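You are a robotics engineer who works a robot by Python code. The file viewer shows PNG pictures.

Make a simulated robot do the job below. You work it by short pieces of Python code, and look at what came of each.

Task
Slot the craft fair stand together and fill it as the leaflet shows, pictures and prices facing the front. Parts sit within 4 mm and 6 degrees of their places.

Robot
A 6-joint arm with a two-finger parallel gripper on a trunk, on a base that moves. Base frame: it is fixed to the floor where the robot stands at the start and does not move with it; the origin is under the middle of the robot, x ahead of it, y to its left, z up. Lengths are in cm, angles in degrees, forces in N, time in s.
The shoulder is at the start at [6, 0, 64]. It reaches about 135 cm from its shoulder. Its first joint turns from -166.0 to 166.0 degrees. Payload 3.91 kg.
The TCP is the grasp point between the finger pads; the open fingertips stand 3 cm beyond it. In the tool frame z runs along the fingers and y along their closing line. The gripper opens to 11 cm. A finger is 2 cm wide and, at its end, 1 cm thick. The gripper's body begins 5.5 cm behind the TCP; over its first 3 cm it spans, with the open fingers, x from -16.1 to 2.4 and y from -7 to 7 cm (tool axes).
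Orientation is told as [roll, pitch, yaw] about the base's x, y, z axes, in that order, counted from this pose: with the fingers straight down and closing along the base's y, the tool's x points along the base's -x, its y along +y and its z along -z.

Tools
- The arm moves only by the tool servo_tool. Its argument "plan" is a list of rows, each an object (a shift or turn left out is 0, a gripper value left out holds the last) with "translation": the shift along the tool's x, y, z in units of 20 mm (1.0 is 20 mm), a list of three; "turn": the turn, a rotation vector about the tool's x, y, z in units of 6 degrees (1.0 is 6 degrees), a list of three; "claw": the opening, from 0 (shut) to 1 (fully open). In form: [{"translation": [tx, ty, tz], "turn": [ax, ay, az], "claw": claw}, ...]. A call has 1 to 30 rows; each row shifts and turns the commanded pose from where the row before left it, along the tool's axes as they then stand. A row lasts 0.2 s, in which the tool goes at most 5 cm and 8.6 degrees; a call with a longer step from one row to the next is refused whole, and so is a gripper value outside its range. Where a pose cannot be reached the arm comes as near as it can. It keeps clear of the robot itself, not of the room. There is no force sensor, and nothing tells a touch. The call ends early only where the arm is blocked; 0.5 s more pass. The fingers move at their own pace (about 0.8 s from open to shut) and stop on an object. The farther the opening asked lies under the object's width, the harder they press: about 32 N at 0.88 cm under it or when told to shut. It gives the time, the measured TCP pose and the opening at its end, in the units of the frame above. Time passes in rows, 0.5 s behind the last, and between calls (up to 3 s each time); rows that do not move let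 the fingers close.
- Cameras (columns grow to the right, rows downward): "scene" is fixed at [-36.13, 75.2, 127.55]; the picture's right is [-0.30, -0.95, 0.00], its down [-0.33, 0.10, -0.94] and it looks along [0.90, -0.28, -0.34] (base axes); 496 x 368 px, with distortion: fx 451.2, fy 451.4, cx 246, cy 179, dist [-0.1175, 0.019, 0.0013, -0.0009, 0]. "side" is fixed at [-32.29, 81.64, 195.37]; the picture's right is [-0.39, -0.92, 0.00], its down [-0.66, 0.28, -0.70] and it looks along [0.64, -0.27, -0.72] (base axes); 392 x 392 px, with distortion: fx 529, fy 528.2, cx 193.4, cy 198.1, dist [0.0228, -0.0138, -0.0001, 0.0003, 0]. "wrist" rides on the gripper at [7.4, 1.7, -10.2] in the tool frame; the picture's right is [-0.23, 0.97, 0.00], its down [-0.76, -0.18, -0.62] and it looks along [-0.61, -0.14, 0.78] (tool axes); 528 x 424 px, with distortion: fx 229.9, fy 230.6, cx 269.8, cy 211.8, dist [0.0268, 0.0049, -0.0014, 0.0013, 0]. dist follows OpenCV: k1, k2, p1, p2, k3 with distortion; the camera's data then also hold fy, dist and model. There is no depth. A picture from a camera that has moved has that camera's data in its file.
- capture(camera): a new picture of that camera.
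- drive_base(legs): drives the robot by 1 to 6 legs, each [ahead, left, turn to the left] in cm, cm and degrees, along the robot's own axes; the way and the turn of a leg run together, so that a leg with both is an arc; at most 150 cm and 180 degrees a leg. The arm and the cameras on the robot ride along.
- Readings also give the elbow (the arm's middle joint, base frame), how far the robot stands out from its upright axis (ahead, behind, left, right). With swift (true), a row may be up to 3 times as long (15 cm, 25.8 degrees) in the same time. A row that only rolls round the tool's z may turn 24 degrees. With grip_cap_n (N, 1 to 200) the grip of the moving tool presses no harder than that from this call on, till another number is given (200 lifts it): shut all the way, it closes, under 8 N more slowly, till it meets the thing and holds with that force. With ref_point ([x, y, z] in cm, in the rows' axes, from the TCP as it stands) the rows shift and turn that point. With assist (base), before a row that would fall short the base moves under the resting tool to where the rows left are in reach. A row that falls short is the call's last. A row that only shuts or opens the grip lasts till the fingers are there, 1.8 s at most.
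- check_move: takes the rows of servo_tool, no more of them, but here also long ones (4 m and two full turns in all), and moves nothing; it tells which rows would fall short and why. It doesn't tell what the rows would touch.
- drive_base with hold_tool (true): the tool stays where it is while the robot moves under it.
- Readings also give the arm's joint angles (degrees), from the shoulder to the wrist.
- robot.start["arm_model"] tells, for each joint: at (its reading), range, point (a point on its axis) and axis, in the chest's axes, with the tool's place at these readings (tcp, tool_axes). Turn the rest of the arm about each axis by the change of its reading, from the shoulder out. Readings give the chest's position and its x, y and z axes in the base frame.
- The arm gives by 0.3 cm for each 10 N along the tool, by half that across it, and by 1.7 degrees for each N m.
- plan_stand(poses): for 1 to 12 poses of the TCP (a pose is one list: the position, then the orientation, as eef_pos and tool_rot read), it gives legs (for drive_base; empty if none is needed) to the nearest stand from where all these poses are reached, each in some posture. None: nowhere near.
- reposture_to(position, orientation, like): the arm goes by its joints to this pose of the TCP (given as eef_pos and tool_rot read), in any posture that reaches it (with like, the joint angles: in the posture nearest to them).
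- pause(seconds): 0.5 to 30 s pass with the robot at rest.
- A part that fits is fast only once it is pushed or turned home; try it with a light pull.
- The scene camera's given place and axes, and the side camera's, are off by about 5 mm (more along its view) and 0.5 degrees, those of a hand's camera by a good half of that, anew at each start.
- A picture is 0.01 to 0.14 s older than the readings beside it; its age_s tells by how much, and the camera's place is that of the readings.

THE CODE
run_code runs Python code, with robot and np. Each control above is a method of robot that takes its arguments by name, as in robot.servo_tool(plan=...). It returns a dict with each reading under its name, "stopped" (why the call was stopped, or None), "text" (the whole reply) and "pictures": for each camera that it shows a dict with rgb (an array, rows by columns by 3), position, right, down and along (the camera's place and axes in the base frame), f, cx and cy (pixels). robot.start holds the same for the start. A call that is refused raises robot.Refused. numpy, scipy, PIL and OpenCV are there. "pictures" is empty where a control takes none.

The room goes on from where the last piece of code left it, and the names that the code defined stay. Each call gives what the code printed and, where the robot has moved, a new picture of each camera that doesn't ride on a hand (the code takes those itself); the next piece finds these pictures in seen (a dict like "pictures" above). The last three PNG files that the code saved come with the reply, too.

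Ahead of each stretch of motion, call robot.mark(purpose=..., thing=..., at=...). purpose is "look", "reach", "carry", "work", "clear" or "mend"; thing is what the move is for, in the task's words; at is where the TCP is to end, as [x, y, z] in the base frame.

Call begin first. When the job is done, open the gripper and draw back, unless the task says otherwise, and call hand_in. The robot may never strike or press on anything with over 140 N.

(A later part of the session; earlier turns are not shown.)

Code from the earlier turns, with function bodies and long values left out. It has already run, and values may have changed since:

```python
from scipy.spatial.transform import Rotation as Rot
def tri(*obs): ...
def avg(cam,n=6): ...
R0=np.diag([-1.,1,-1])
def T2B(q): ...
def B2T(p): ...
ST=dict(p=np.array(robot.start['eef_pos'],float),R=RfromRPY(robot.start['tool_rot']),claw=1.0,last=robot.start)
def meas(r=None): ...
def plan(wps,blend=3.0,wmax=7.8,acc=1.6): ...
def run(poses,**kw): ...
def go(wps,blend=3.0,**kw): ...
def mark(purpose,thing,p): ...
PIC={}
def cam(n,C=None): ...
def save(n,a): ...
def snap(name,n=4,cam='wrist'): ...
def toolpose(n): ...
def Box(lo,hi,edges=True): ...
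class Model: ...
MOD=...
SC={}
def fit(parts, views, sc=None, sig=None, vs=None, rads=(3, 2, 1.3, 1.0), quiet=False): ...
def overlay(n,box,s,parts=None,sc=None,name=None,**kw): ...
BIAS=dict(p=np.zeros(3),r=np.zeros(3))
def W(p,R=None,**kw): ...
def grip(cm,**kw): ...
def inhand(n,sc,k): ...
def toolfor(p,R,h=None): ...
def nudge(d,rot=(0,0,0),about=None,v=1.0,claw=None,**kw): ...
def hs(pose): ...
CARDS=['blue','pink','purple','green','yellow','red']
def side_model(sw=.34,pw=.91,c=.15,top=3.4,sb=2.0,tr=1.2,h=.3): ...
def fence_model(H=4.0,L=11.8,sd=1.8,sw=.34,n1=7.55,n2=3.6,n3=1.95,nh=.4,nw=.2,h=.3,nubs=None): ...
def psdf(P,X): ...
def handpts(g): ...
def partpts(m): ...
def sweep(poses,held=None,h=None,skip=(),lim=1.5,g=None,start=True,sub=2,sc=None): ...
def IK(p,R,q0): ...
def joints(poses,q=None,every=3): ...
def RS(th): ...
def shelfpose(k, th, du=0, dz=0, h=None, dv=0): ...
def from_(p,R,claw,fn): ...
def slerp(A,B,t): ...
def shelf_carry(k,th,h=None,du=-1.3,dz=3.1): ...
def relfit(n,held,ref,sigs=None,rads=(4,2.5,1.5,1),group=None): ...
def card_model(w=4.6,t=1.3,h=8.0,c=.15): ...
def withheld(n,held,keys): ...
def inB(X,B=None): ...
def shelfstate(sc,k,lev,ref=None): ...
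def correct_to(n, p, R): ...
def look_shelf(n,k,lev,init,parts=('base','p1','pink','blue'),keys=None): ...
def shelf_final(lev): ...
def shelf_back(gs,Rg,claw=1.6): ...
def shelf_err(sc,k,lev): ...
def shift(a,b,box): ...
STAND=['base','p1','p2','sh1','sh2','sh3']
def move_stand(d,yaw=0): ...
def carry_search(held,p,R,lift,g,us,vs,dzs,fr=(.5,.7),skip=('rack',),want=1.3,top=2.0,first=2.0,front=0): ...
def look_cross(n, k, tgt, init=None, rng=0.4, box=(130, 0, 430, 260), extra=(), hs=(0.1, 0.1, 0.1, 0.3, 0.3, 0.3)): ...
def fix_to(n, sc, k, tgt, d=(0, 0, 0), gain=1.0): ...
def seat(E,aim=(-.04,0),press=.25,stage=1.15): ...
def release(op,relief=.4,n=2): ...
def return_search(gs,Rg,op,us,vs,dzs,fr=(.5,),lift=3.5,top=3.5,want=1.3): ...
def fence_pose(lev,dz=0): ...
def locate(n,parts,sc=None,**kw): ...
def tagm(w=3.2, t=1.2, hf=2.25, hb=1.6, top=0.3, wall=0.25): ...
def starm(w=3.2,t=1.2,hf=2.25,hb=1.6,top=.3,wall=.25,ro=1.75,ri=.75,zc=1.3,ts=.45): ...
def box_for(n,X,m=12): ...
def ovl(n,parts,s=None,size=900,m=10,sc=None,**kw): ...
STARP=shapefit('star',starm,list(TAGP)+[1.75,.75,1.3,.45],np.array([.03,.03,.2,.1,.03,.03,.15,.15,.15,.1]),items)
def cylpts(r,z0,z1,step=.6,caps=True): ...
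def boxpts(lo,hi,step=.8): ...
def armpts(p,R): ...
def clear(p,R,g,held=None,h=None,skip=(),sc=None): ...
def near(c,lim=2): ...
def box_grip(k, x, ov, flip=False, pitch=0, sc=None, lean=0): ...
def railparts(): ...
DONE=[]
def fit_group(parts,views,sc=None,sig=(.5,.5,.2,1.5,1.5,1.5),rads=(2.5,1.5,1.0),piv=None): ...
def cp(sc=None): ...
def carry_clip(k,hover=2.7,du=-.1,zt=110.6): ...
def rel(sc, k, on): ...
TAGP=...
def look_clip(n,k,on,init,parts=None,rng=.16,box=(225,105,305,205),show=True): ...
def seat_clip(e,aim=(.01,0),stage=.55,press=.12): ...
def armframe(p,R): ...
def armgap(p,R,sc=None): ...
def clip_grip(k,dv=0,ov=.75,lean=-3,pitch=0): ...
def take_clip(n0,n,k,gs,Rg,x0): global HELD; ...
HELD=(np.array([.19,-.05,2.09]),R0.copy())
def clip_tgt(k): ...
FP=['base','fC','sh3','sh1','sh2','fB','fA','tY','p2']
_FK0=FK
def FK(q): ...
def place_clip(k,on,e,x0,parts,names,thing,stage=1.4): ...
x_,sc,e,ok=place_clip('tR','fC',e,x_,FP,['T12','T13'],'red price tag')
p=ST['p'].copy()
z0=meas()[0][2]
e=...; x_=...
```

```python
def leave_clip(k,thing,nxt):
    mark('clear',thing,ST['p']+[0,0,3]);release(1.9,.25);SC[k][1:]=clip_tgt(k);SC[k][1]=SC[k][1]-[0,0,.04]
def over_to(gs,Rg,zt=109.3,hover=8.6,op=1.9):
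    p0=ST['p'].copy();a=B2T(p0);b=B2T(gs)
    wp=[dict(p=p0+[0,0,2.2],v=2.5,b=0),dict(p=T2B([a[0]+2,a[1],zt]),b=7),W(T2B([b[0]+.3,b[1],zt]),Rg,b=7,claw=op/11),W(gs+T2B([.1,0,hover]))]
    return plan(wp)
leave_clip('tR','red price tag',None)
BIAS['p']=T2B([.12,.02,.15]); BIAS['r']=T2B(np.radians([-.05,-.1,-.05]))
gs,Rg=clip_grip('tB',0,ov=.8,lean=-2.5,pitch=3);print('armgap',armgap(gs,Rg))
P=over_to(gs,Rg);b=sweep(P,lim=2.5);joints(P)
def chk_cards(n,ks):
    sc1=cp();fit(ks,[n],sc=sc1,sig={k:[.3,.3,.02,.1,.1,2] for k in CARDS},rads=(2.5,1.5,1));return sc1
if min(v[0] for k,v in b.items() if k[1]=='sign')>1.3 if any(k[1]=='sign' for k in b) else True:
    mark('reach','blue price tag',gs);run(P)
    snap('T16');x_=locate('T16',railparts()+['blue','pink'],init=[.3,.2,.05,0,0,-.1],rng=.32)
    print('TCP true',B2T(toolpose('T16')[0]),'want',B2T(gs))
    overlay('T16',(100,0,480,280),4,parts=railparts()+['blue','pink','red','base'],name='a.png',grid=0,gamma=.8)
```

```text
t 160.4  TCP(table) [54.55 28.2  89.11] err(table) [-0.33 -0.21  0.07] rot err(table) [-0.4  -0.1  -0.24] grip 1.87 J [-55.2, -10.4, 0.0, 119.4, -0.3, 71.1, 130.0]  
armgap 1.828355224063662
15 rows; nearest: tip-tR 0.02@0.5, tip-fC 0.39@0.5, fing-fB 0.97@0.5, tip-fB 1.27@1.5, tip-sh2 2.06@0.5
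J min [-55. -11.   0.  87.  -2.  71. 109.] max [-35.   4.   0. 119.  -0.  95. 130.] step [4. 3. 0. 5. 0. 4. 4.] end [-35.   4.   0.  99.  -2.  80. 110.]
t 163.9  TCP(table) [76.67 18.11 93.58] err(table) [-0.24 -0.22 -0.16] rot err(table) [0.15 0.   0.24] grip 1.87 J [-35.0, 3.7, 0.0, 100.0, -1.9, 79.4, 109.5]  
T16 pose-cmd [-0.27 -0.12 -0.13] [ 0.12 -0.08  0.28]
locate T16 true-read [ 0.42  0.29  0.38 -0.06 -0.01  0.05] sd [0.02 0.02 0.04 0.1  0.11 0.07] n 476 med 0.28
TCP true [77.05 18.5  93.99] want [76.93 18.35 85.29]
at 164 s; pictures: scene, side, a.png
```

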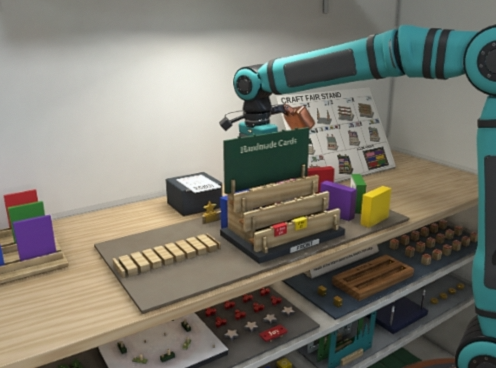

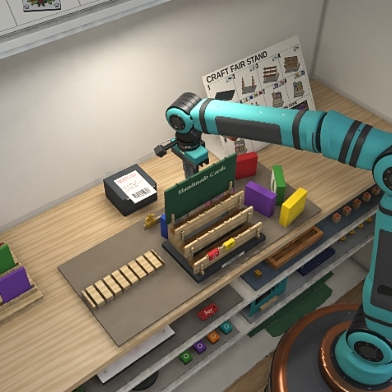

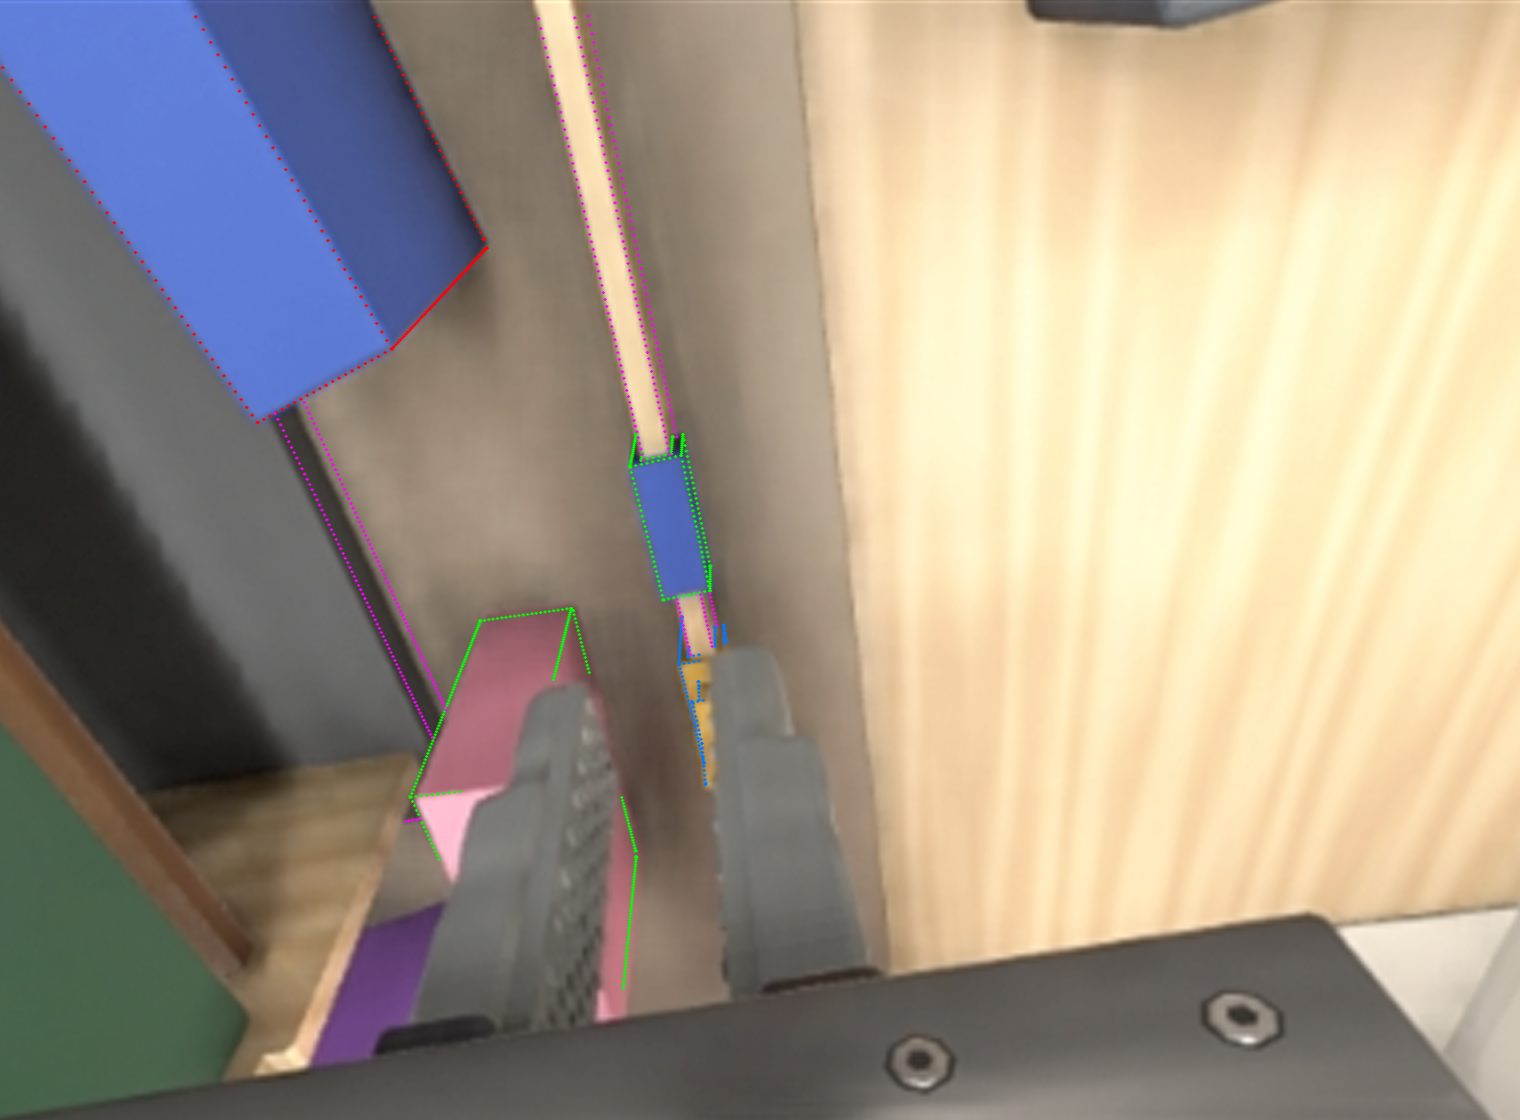

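```python
def descend_take(n0,n1,n,k,gs,Rg,x0):
    global HELD
    PIC['S0_']=avg('scene')
    p,R=correct_to(n0,gs+T2B([.04,0,0]),Rg);p[2]+=x0[2]-.17;z0=meas()[0][2];want=ST['p'][2]-p[2]
    P=plan([dict(p=p+T2B([.06,0,2.2]),R=R,v=3,b=0),dict(p=p,v=1.0)]);run(P);got=z0-meas()[0][2];print('went %.2f of %.2f'%(got,want))
    if got<want-.45: return None
    snap(n1);x=locate(n1,railparts()+['blue','pink'],init=[.3,.2,.15,0,0,0],rng=.24);d=B2T(gs+T2B([.04,0,0])-toolpose(n1)[0]);print('off',d)
    if abs(d[0])>.16 or abs(d[2])>.25: nudge((d[0],0,d[2]),v=.4)
    grip(0)
    snap(n);x=locate(n,[q for q in railparts() if q!=k]+['blue','pink'],init=x,rng=.16)
    sc=cp();Rk=toolpose(n)[1]@R0;sc[k][2]=SC[k][2]@Rot.from_rotvec(Rot.from_matrix(SC[k][2].T@Rk).as_rotvec()*[1,0,1]).as_matrix()
    fit([k],[n],sc=sc,sig={k:[.1,.06,.06,.5,.7,.3]},rads=(1.5,1,1));h=inhand(n,sc,k);HELD=(h[0],h[1])
    print('TCP true',B2T(toolpose(n)[0]),'armgap',armgap(*toolpose(n)))
    overlay(n,(200,100,340,240),7,parts=railparts()+['blue','pink'],sc=sc,name='a.png',grid=0,gamma=.7)
    PIC['S_']=avg('scene');PIC['D_']=avg('side')
    save('b.png',np.hstack([overlay(q,(205,110,345,250),6,parts=['sign','p1','p2'],grid=0,gamma=.7) for q in ('S0_','S_')]))
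    return x
x_=descend_take('T16','T17','T18','tB',gs,Rg,x_)
```

```text
t 165.4  TCP(table) [76.47 18.01 85.05] err(table) [-0.36 -0.17 -0.21] rot err(table) [ 0.16 -0.09  0.03] grip 1.87 J [-34.9, 5.4, 0.0, 107.1, -2.0, 70.7, 110.2]  
went 8.53 of 8.49
T17 pose-cmd [-0.38 -0.1  -0.05] [ 0.15 -0.08  0.09]
locate T17 true-read [ 0.38  0.23  0.15 -0.06 -0.02  0.09] sd [0.01 0.01 0.01 0.08 0.11 0.08] n 327 med 0.27
off [ 0.14  0.04 -0.06]
t 166.0  TCP(table) [76.57 17.95 85.27] err(table) [-0.25 -0.23  0.01] rot err(table) [ 0.16 -0.19  0.14] grip 1.11 J [-34.9, 5.4, 0.0, 106.9, -2.1, 70.8, 110.2]  
T18 pose-cmd [-0.23 -0.22  0.02] [ 0.18 -0.15  0.14]
locate T18 true-read [0.33 0.34 0.09 0.02 0.01 0.01] sd [0.01 0.01 0.02 0.11 0.12 0.09] n 224 med 0.21
tB [76.78 18.22 83.1 ] [ -2.38  -0.1  -90.23] d [-0.03 -0.02 -0.    0.07 -0.1   0.01] sd [0.03 0.02 0.05 0.47 0.61 0.3 ] {'T18': (46, 0.24)}
in hand tB [ 0.03 -0.05  2.27] [0.07 2.75 0.07]
TCP true [76.93 18.3  85.37] armgap 1.873838807971792
at 166 s; pictures: scene, side, a.png, b.png
```

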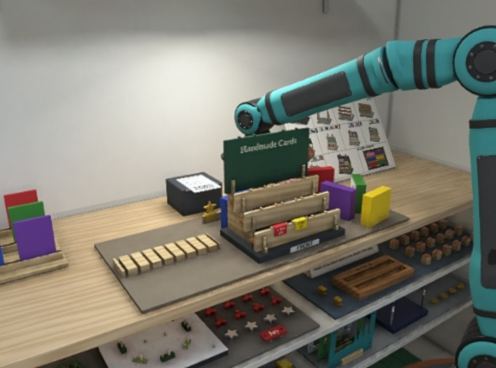

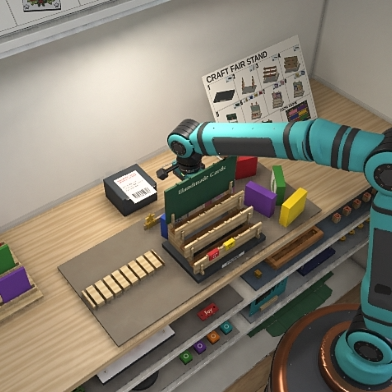

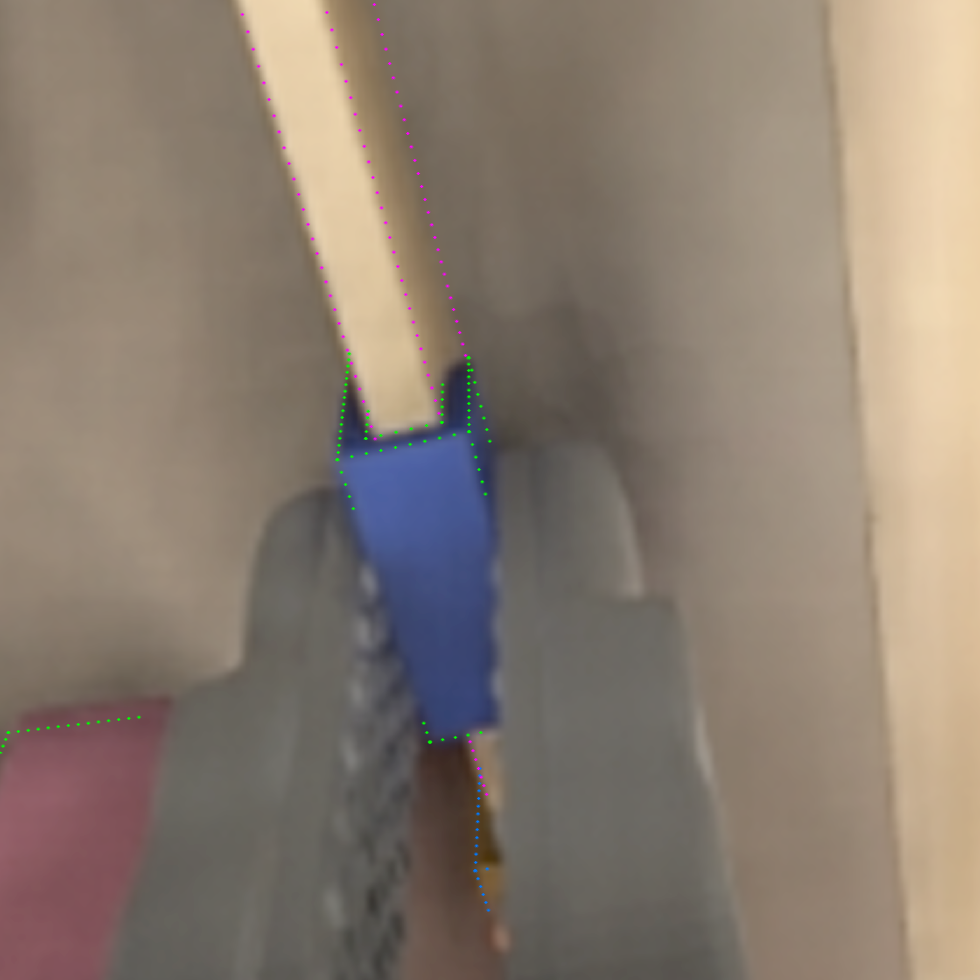

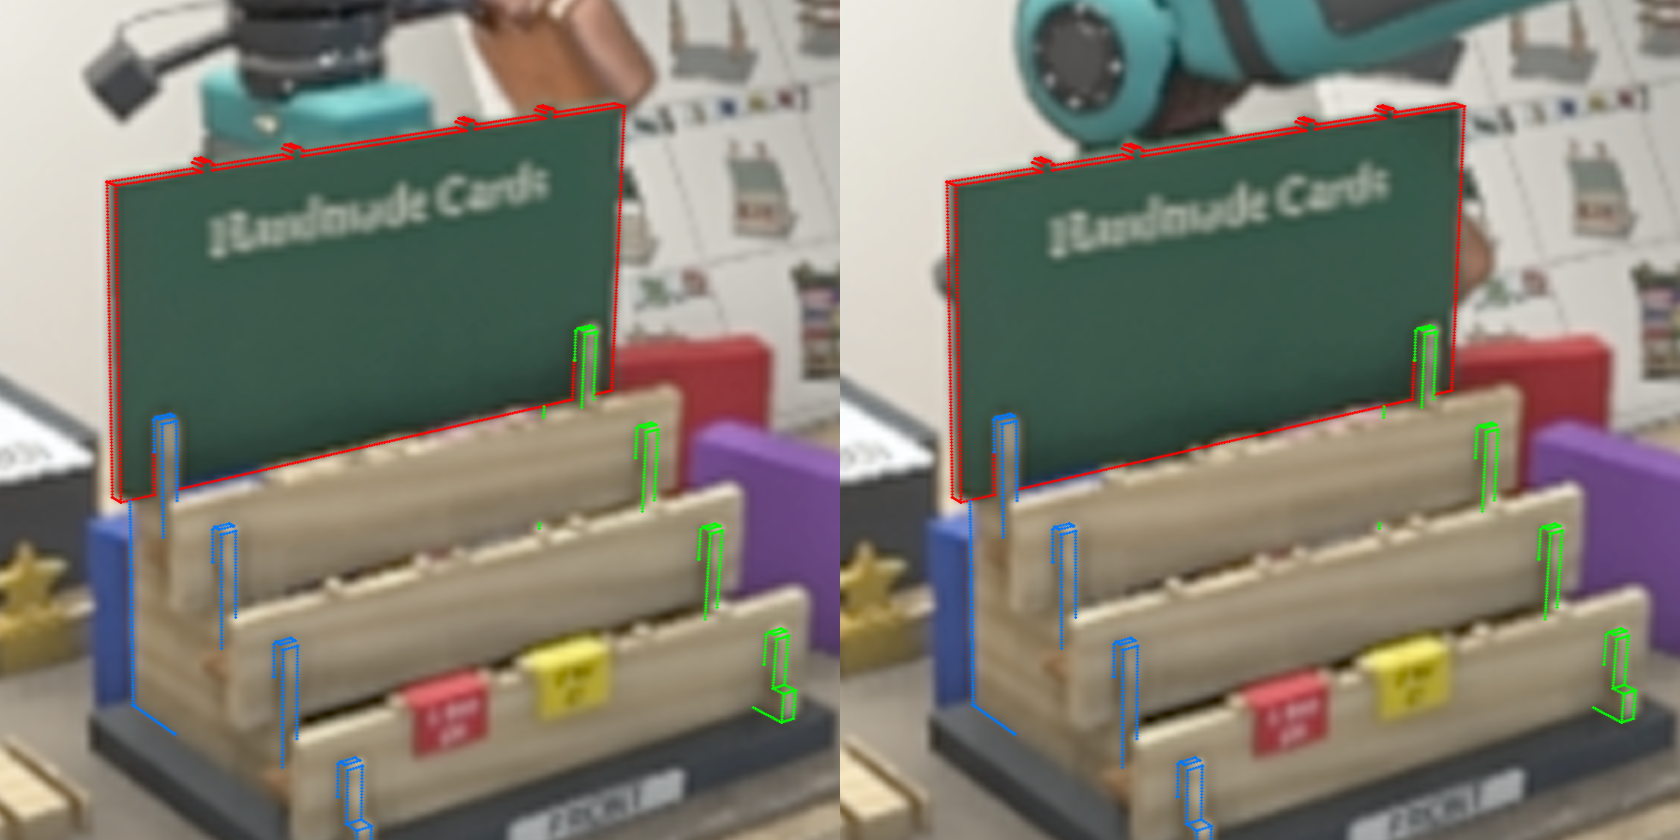

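```python
HELD=(np.array([.03,-.05,2.27]),R0@Rot.from_euler('y',2.8,degrees=True).as_matrix())
BIAS['p']=T2B([.05,-.2,0]); BIAS['r']=T2B(np.radians([0,.3,.3]))
def carry_clip(k,hover=2.7,du=-.1,zt=110.6):
    p,R=toolfor(*clip_tgt(k));p=p+T2B([du,0,hover]);g0=ST['p'].copy();a=B2T(g0);b=B2T(p)
    wp=[dict(p=g0+T2B([.04,0,2.6]),v=1.6,b=0),dict(p=g0+[0,0,8],v=4.2,b=0),dict(p=T2B([a[0]-1,a[1],zt+.5]),b=6),dict(p=T2B([b[0]+2,b[1],zt+.5]),R=R,b=7),W(p+[0,0,7],R,b=1),W(p+[0,0,2.2],v=2.5,b=0),W(p+[0,0,1.0],v=.9,b=0),W(p,v=.7)]
    return plan(wp),p
P,p=carry_clip('tB',hover=2.4,du=-.06);sweep(P,'tB',skip=('rail',),lim=2.,g=1.1);joints(P)
mark('carry','blue price tag',toolfor(*clip_tgt('tB'))[0])
run(P);DONE.append('tB')
FP=['base','fC','sh3','sh1','sh2','fB','fA','tY','tR','p1']
x_,sc,e=look_clip('T19','tB','fC',[.3,.05,-.12,0,0,.1],parts=FP,rng=.32)
```

```text
20 rows; nearest: part-fC 0.27@20, part-table 0.77@0.5, part-starR 1.48@2, tip-fC 1.81@20, fing-pink 1.96@0.5
J min [-45. -17.   0.  86.  -3.  71. 110.] max [-35.   6.   0. 122.  -2.  97. 120.] step [2. 4. 0. 5. 0. 4. 2.] end [-45. -17.   0. 122.  -3.  76. 120.]
t 171.0  TCP(table) [54.27 17.32 91.62] err(table) [-0.3  -0.25 -0.04] rot err(table) [-0.2   0.    0.07] grip 1.11 J [-44.7, -16.9, 0.0, 122.0, -2.9, 76.1, 120.0]  
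T19 pose-cmd [-0.23 -0.14 -0.  ] [-0.23  0.03  0.11]
locate T19 true-read [ 0.29 -0.04 -0.06  0.08  0.2   0.21] sd [0.01 0.01 0.01 0.07 0.07 0.03] n 785 med 0.27
in hand tB [ 0.05 -0.05  2.28] [-0.    2.79 -0.01]
error [-0.06  0.04  2.33] rot [-0.17 -0.09 -0.  ]
at 171 s; pictures: scene, side, a.png
```

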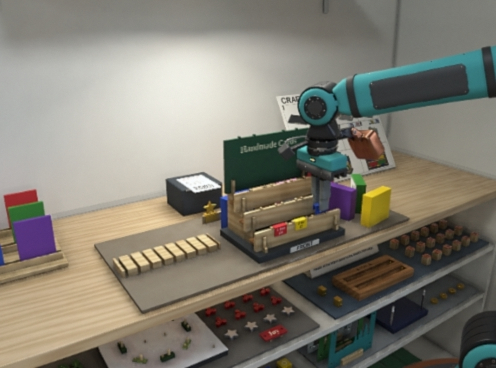

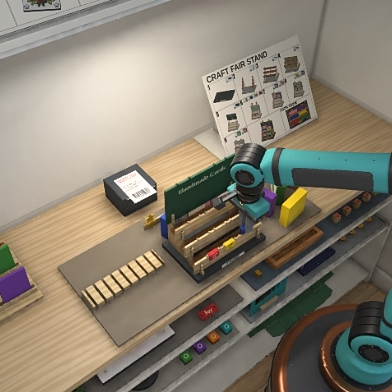

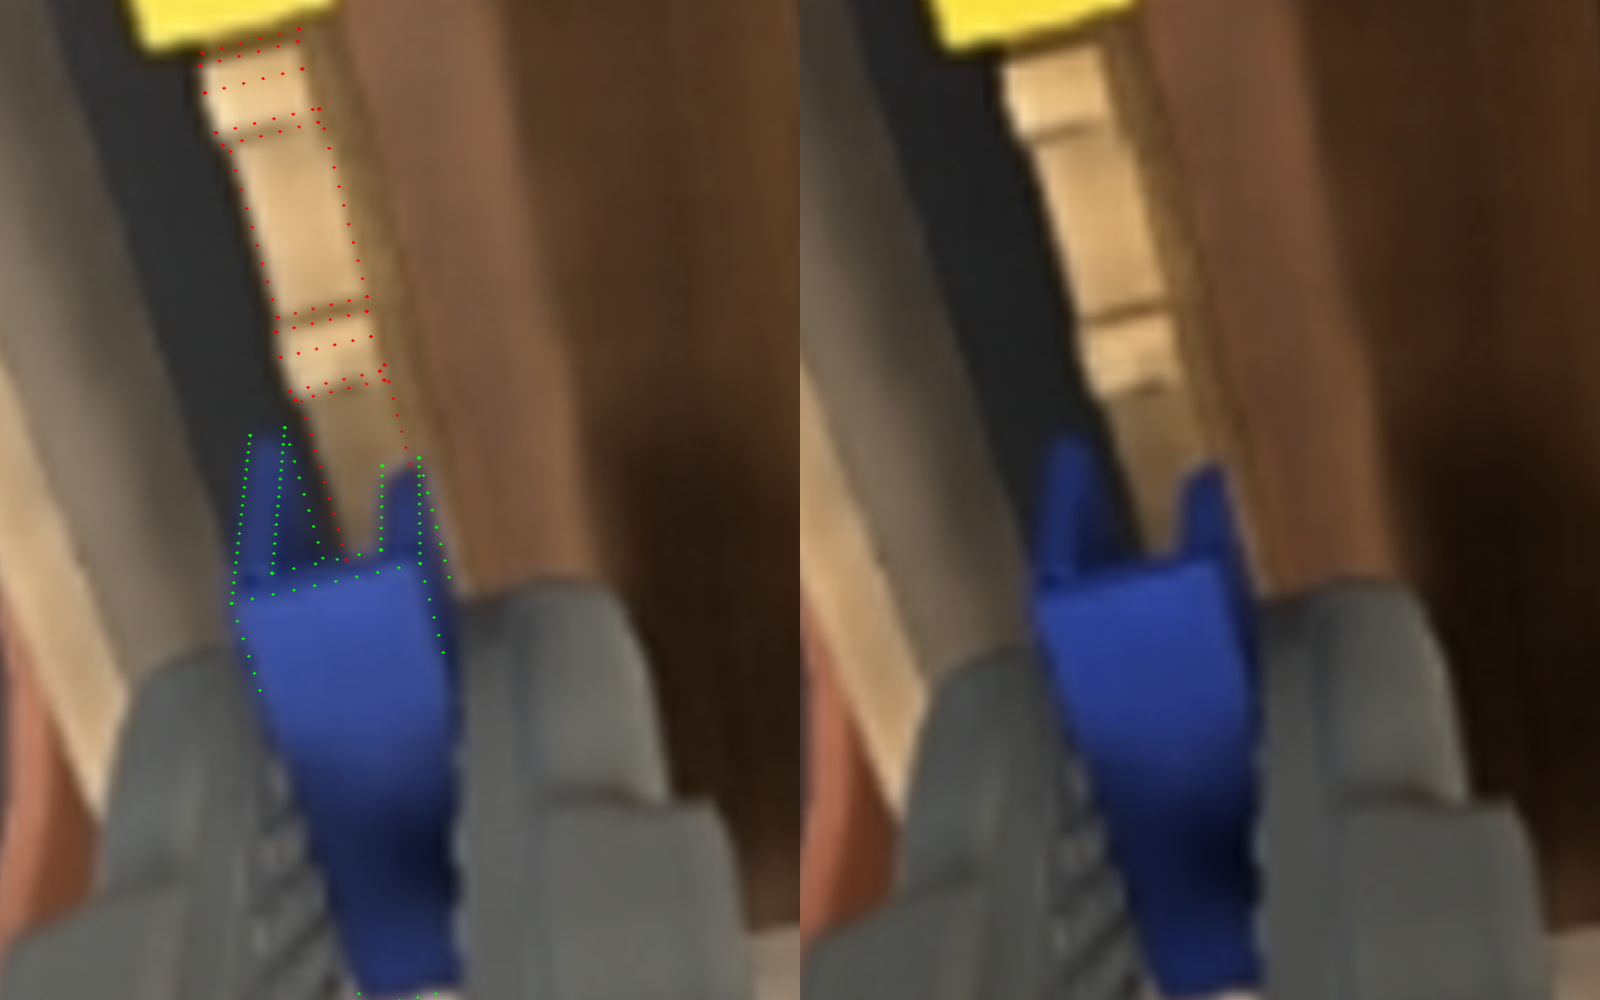

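```python
x_,sc,e,ok=place_clip('tB','fC',e-np.array([.02,0,0]),x_,FP,['T20','T21'],'blue price tag');print(ok)
```

```text
t 171.9  TCP(table) [54.38 17.3  90.74] err(table) [-0.25 -0.23  0.01] rot err(table) [-0.2   0.1   0.07] grip 1.11 J [-44.6, -16.5, 0.0, 122.8, -2.8, 75.0, 120.0]  
T20 pose-cmd [-0.14 -0.2  -0.01] [-0.21  0.08  0.07]
locate T20 true-read [ 0.23  0.1  -0.1   0.18  0.24  0.43] sd [0.01 0.01 0.01 0.07 0.08 0.04] n 672 med 0.41
in hand tB [ 0.06 -0.05  2.28] [ 0.04  2.76 -0.01]
error [0.01 0.08 1.35] rot [-0.08 -0.07  0.14]
t 172.9  TCP(table) [54.29 17.16 89.99] err(table) [-0.35 -0.29  0.06] rot err(table) [-0.2   0.    0.07] grip 1.11 J [-44.5, -16.5, 0.0, 123.6, -2.9, 74.1, 120.0]  
asked 0.80 got 0.75
t 173.7  TCP(table) [54.39 17.07 89.25] err(table) [-0.25 -0.38  0.17] rot err(table) [-0.    0.1   0.07] grip 1.11 J [-44.5, -16.3, 0.0, 124.1, -2.8, 73.4, 119.9]  
total 1.49 of 1.35
T21 pose-cmd [-0.23 -0.25  0.19] [-0.06  0.09  0.06]
locate T21 true-read [ 0.28  0.08 -0.1   0.01  0.26  0.21] sd [0.   0.   0.01 0.07 0.07 0.04] n 576 med 0.34
in hand tB [ 0.04 -0.04  2.27] [ 0.04  2.76 -0.02]
error [-0.   -0.08 -0.1 ] rot [-0.08 -0.03 -0.08]
True
at 174 s; pictures: scene, side, a.png
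```

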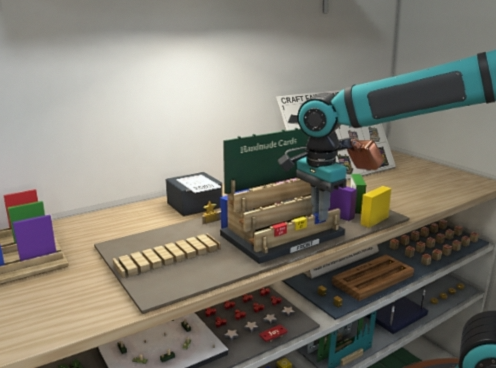

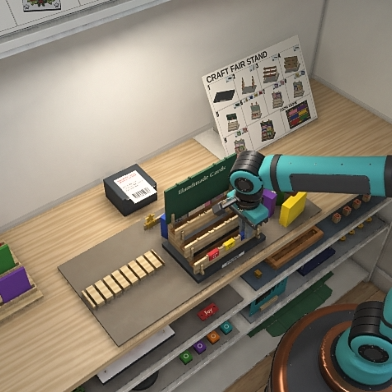

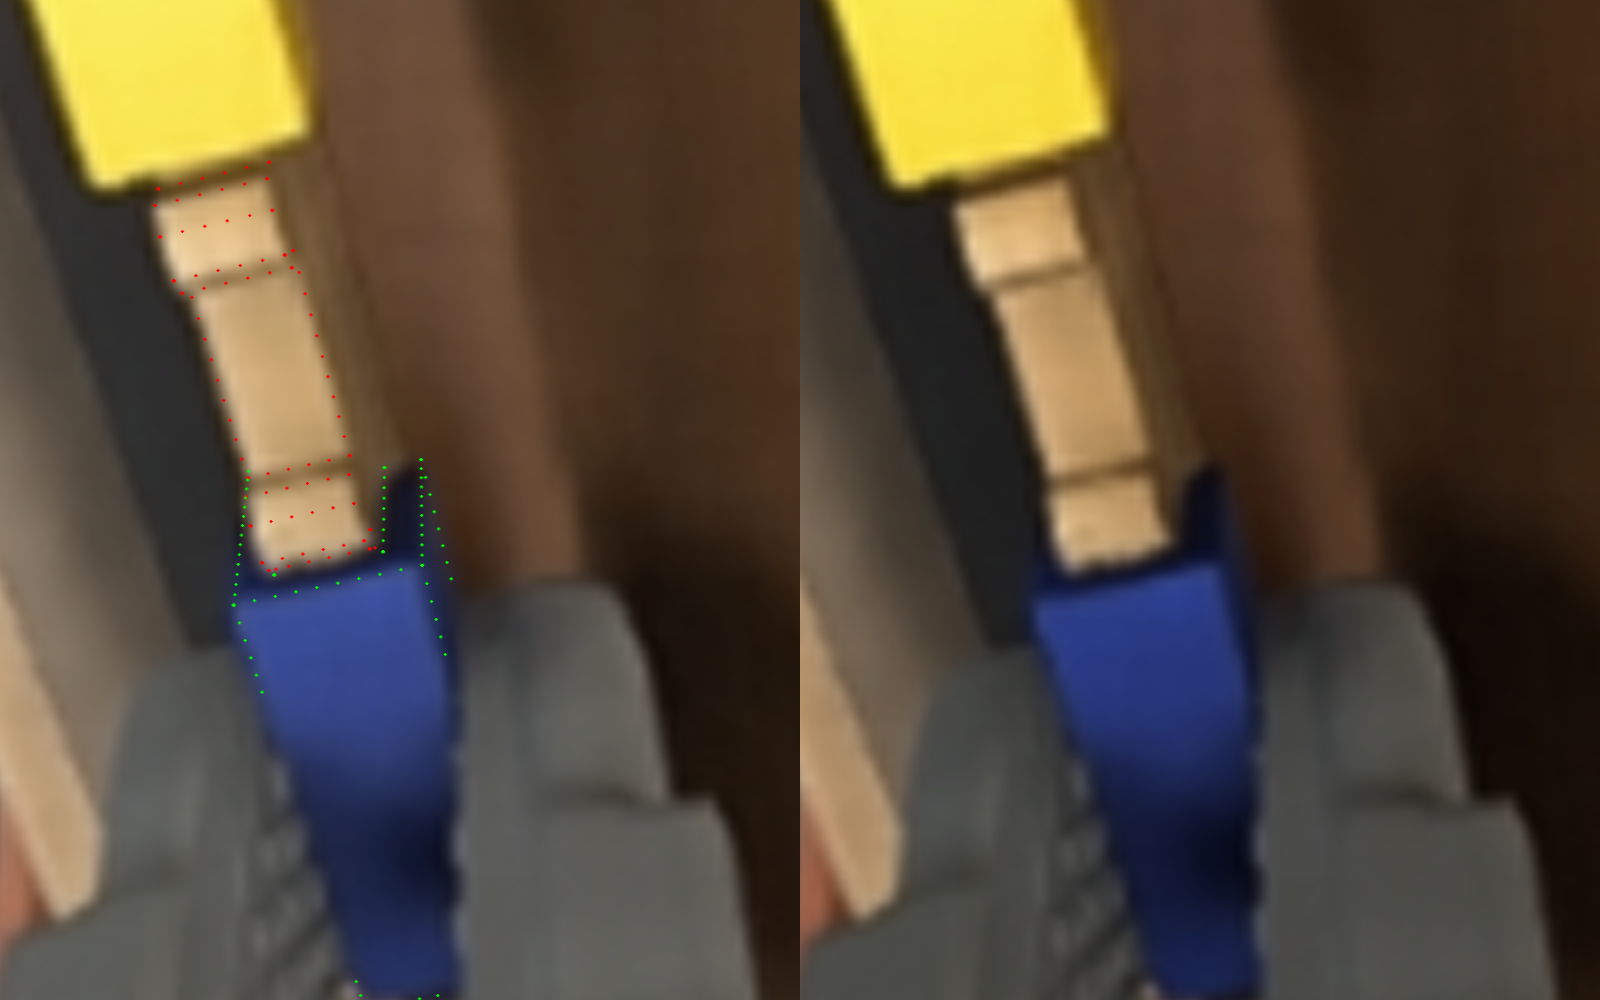

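```python
leave_clip('tB','blue price tag',None)
STARP=np.r_[TAGP,STARP[6:]];MOD['star']=starm(*STARP)
BIAS['p']=T2B([.05,.1,.1]); BIAS['r']=T2B(np.radians([.05,-.1,.1]))
for pt in (-2,0,2,4):
    print(pt,[round(float(armgap(*clip_grip('starL',dv,ov=.8,lean=-2.5,pitch=pt))),2) for dv in (-.3,0,.3)])
gs,Rg=clip_grip('starL',0,ov=.8,lean=-2.5,pitch=0)
P=over_to(gs,Rg);b=sweep(P,lim=2.5);joints(P)
if min([9]+[v[0] for k,v in b.items() if k[1]=='sign'])>1.3:
    mark('reach','left star',gs);run(P)
    snap('T22');x_=locate('T22',railparts()+['blue','pink'],init=[.3,.25,.15,0,0,0],rng=.32)
    print('TCP true',B2T(toolpose('T22')[0]),'want',B2T(gs))
    overlay('T22',(100,0,480,280),4,parts=railparts()+['blue','pink','red','base'],name='a.png',grid=0,gamma=.8)
```

```text
t 174.4  TCP(table) [54.37 17.11 89.34] err(table) [-0.27 -0.34  0.01] rot err(table) [-0.    0.1   0.07] grip 1.89 J [-44.5, -16.4, 0.0, 124.1, -2.8, 73.5, 119.9]  
-2 [1.77, 1.79, 1.8]
0 [1.83, 1.87, 1.92]
2 [1.94, 1.96, 1.9]
4 [1.83, 1.81, 1.76]
16 rows; nearest: tip-tB 0.35@0.5, tip-fC 0.73@0.5, fing-fB 1.30@0.5, tip-fB 1.56@1.5, tip-sign 2.31@9, tip-sh2 2.35@0.5
J min [-46. -17.   0.  81.  -3.  74. 118.] max [-44.  10.   0. 124.   1.  94. 120.] step [0. 4. 0. 5. 1. 4. 0.] end [-46.  10.   0.  93.   1.  80. 120.]
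t 178.2  TCP(table) [76.84 33.04 93.8 ] err(table) [-0.14 -0.04  0.  ] rot err(table) [-0.25 -0.1   0.  ] grip 1.89 J [-45.9, 9.3, 0.0, 93.0, 1.1, 79.7, 120.1]  
T22 pose-cmd [-0.11 -0.04  0.01] [-0.19 -0.1   0.03]
locate T22 true-read [ 0.28  0.28  0.21 -0.05 -0.02 -0.09] sd [0.02 0.03 0.04 0.11 0.11 0.09] n 399 med 0.25
TCP true [77.15 33.31 94.01] want [76.93 33.18 85.3 ]
at 178 s; pictures: scene, side, a.png
```

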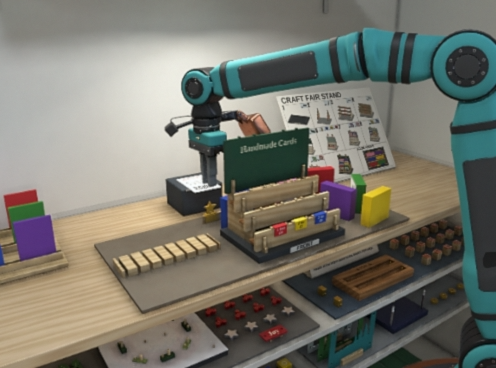

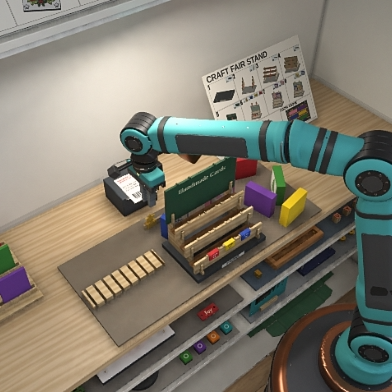

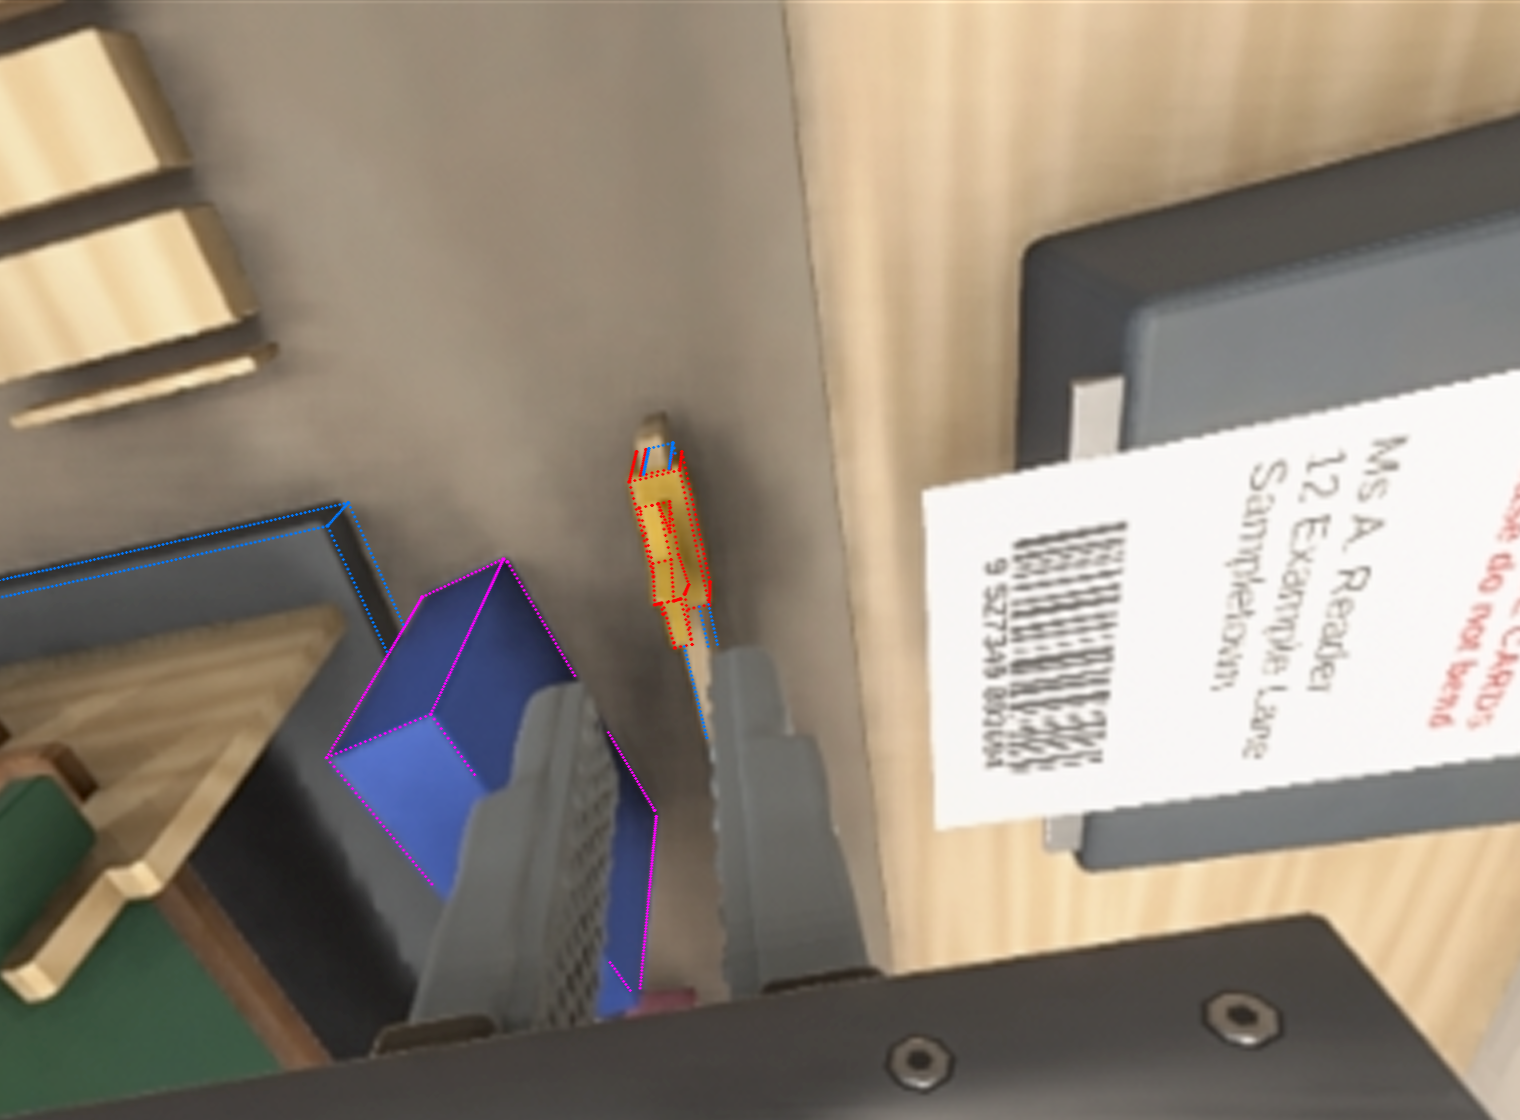

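```python
X,res=tri((cam('T22'),(100+936/4,829/4)),(cam('T8'),(100+1072/4,249/4)),(cam('T1'),(1047/3,332/3)));print('label corner',B2T(X),res)
zl=X[2]
print('hand body bottom z',gs[2]+5.5-.25,'rear u',B2T(gs)[0]+5.35+.3)
if zl<89.8 or B2T(X)[0]>83.2:
    MOD['rail']=Model([Box((-12.2,-.3,-2.1),(12.2,.3,0))])
    x_=descend_take('T22','T23','T24','starL',gs,Rg,x_)
```

```text
label corner [81.74 27.06 87.31] [0.5, 0.2, 0.4]
hand body bottom z 90.54714466474556 rear u 82.58085816209599
t 180.0  TCP(table) [76.69 32.95 85.23] err(table) [-0.12  0.    0.11] rot err(table) [-0.04 -0.12 -0.16] grip 1.89 J [-45.8, 10.8, 0.0, 100.4, 1.4, 70.6, 119.7]  
went 8.57 of 8.68
T23 pose-cmd [-0.18  0.04  0.12] [-0.04 -0.15 -0.18]
locate T23 true-read [ 0.31  0.1  -0.04  0.    0.03 -0.02] sd [0.01 0.04 0.06 0.11 0.1  0.09] n 240 med 0.26
off [0.03 0.1  0.1 ]
t 180.5  TCP(table) [76.73 32.94 85.23] err(table) [-0.08 -0.01  0.11] rot err(table) [-0.14 -0.12 -0.16] grip 1.09 J [-45.8, 10.8, 0.0, 100.3, 1.4, 70.7, 119.7]  
T24 pose-cmd [-0.14  0.02  0.12] [-0.1  -0.11 -0.18]
locate T24 true-read [ 0.35  0.24  0.25 -0.03 -0.05 -0.06] sd [0.03 0.04 0.09 0.12 0.12 0.11] n 133 med 0.36
starL [76.79 33.2  83.13] [ -1.74   0.23 -90.21] d [-0.02 -0.01  0.03  0.72  0.24 -0.03] sd [0.03 0.02 0.05 0.32 0.56 0.28] {'T24': (109, 0.39)}
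in hand starL [-0.02 -0.12  2.36] [ 0.72  0.13 -0.03]
TCP true [77.02 33.21 85.49] armgap 2.0089149975049705
at 181 s; pictures: scene, side, a.png, b.png
```

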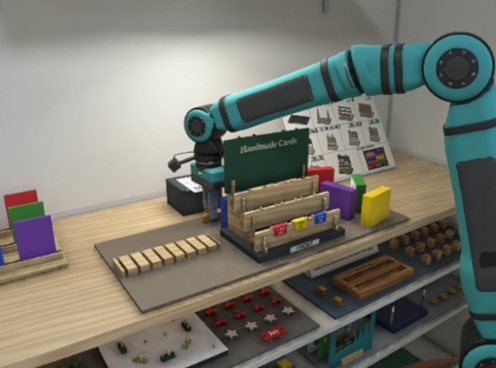

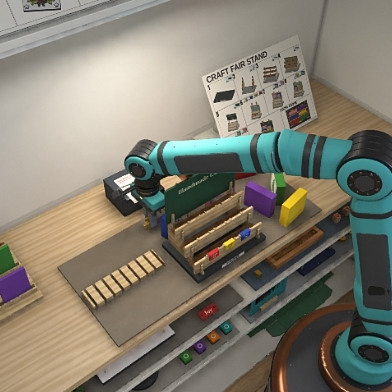

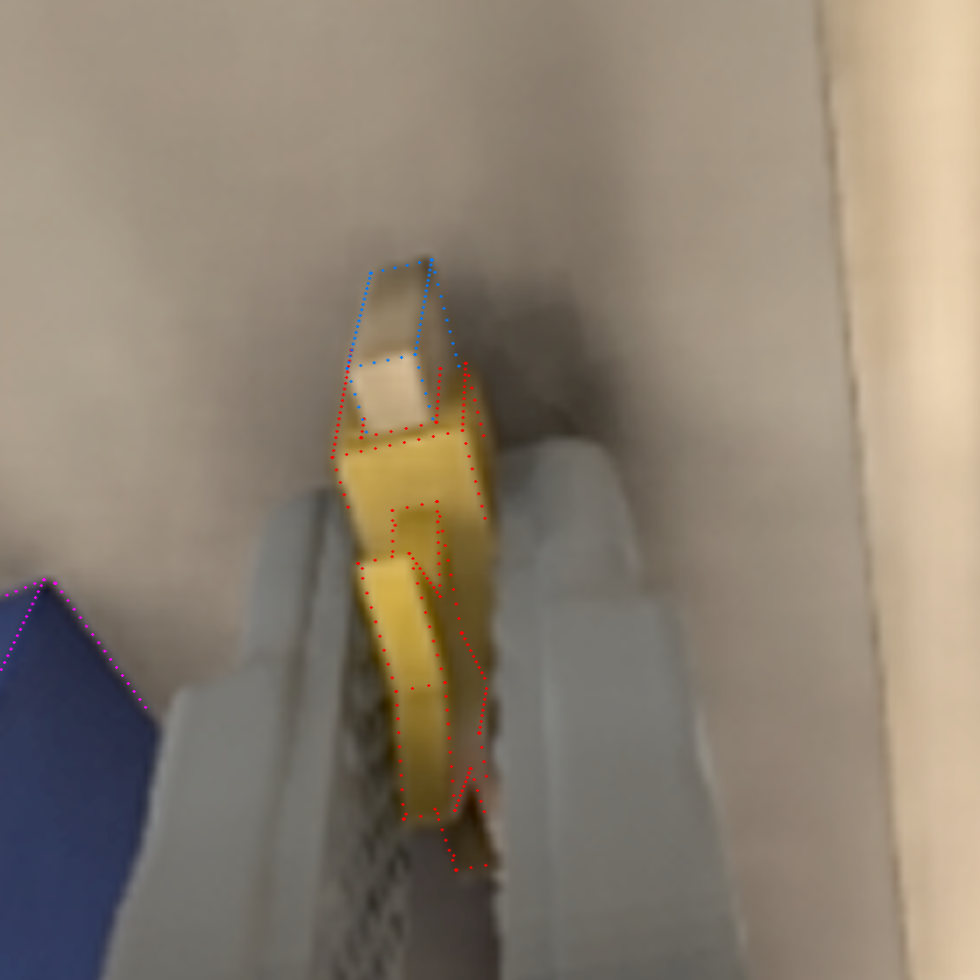

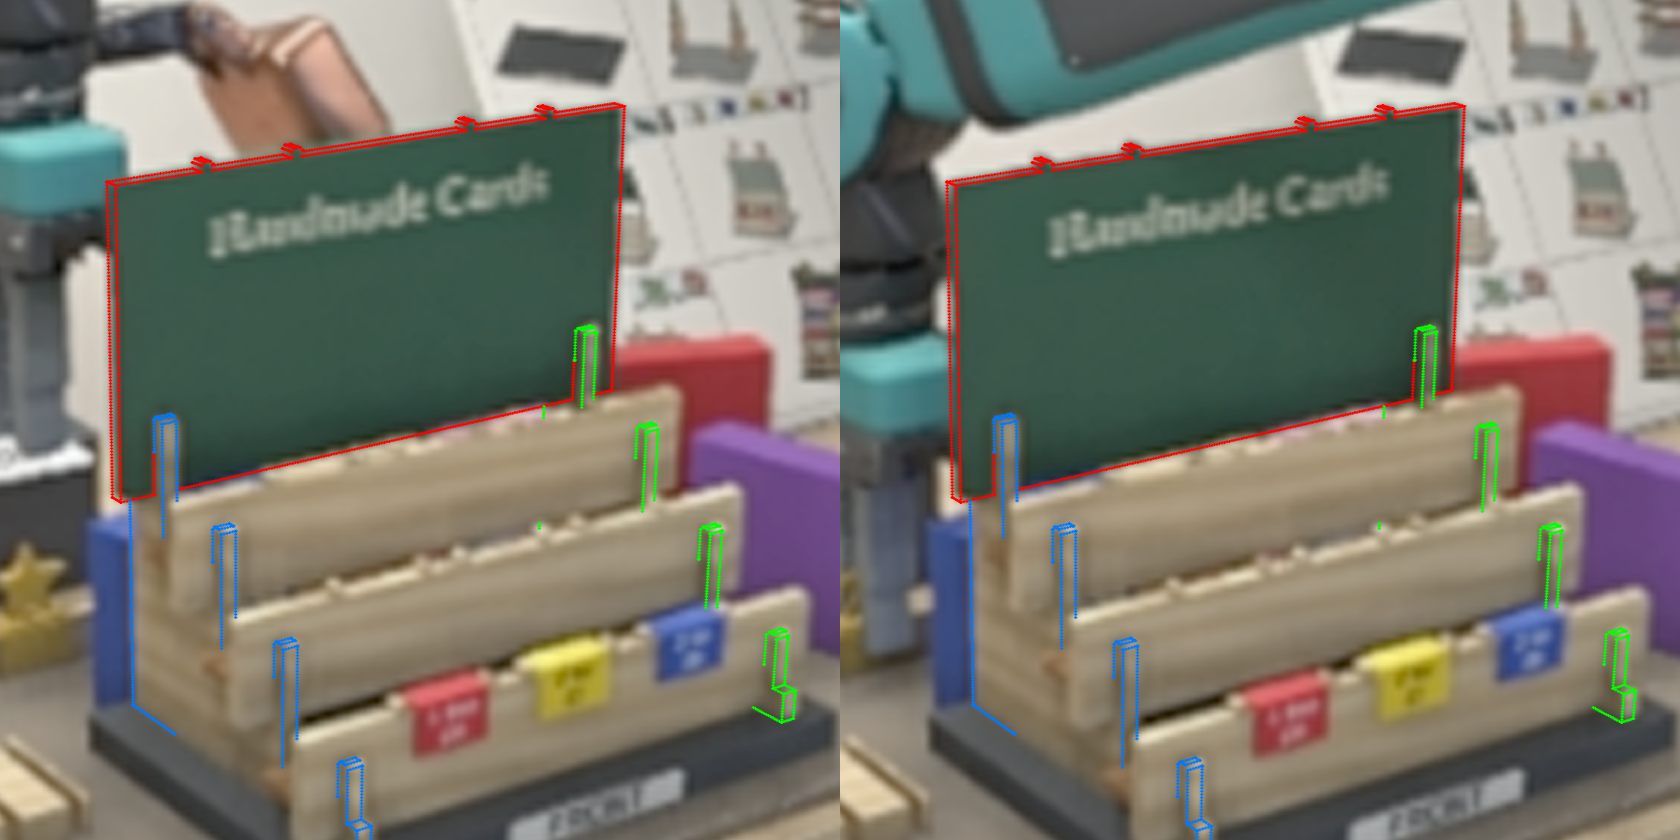

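```python
HELD=(np.array([-.02,-.06,2.28]),R0.copy())
BIAS['p']=T2B([.1,-.05,0]); BIAS['r']=T2B(np.radians([0,0,.2]))
def carry_star(k,hover=2.4,du=-.06):
    p,R=toolfor(*clip_tgt(k));p=p+T2B([du,0,hover]);g0=ST['p'].copy();a=B2T(g0);b=B2T(p);zt=b[2]+2.2
    wp=[dict(p=g0+T2B([.04,0,2.6]),v=1.6,b=0),dict(p=g0+[0,0,8],v=4.2,b=0),dict(p=T2B([a[0]-.8,a[1]+(b[1]-a[1])*.3,zt+.4]),R=slerp(ST['R'],R,.7),b=6),W(p+[0,0,2.4],R,b=1.3),W(p+[0,0,.9],v=.9,b=0),W(p,v=.7)]
    return plan(wp),p
P,p=carry_star('starL');b=sweep(P,'starL',skip=('rail',),lim=2.5,g=1.1);joints(P)
for q,R,c in P[-8:]: print(B2T(q))
mark('carry','left star',toolfor(*clip_tgt('starL'))[0])
run(P);DONE.append('starL')
SP=STAND+['tY','tR','tB','blue']
x_,sc,e=look_clip('T25','starL','sign',[.35,.05,-.12,0,0,.1],parts=SP,rng=.32)
overlay('T25',(100,0,480,280),4,parts=SP+['starL'],sc=sc,name='b.png',grid=0,gamma=.8)
```

```text
13 rows; nearest: part-sign 0.28@13, part-table 0.64@0.5, tip-sign 1.83@13, tip-table 2.03@0.5, arm-sign 2.20@0.5
J min [-48.  -2.   0.  80.  -0.  71. 119.] max [-46.  11.   0. 100.   2.  95. 122.] step [1. 4. 0. 4. 0. 4. 1.] end [-48.  -2.   0.  91.  -0.  91. 122.]
[ 76.35  32.26 103.4 ]
[ 76.13  31.98 107.58]
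[ 73.95  31.17 110.82]
[ 70.04  30.   111.14]
[ 67.24  29.19 111.08]
[ 66.55  28.98 110.18]
[ 66.55  28.98 109.36]
[ 66.55  28.98 108.67]
t 183.5  TCP(table) [ 66.39  28.7  108.67] err(table) [-0.15 -0.28  0.  ] rot err(table) [-0.1  -0.1   0.06] grip 1.09 J [-48.0, -2.4, 0.0, 91.0, -0.2, 91.2, 122.6]  
T25 pose-cmd [-0.18 -0.22  0.08] [-0.09 -0.07  0.08]
locate T25 true-read [ 0.23  0.15 -0.11  0.09 -0.02  0.24] sd [0.01 0.02 0.03 0.04 0.03 0.04] n 2259 med 0.32
in hand starL [ 0.02 -0.09  2.27] [ 0.46 -0.01  0.02]
error [-0.14 -0.    2.38] rot [-0.   -0.57  0.14]
at 184 s; pictures: scene, side, a.png, b.png
```

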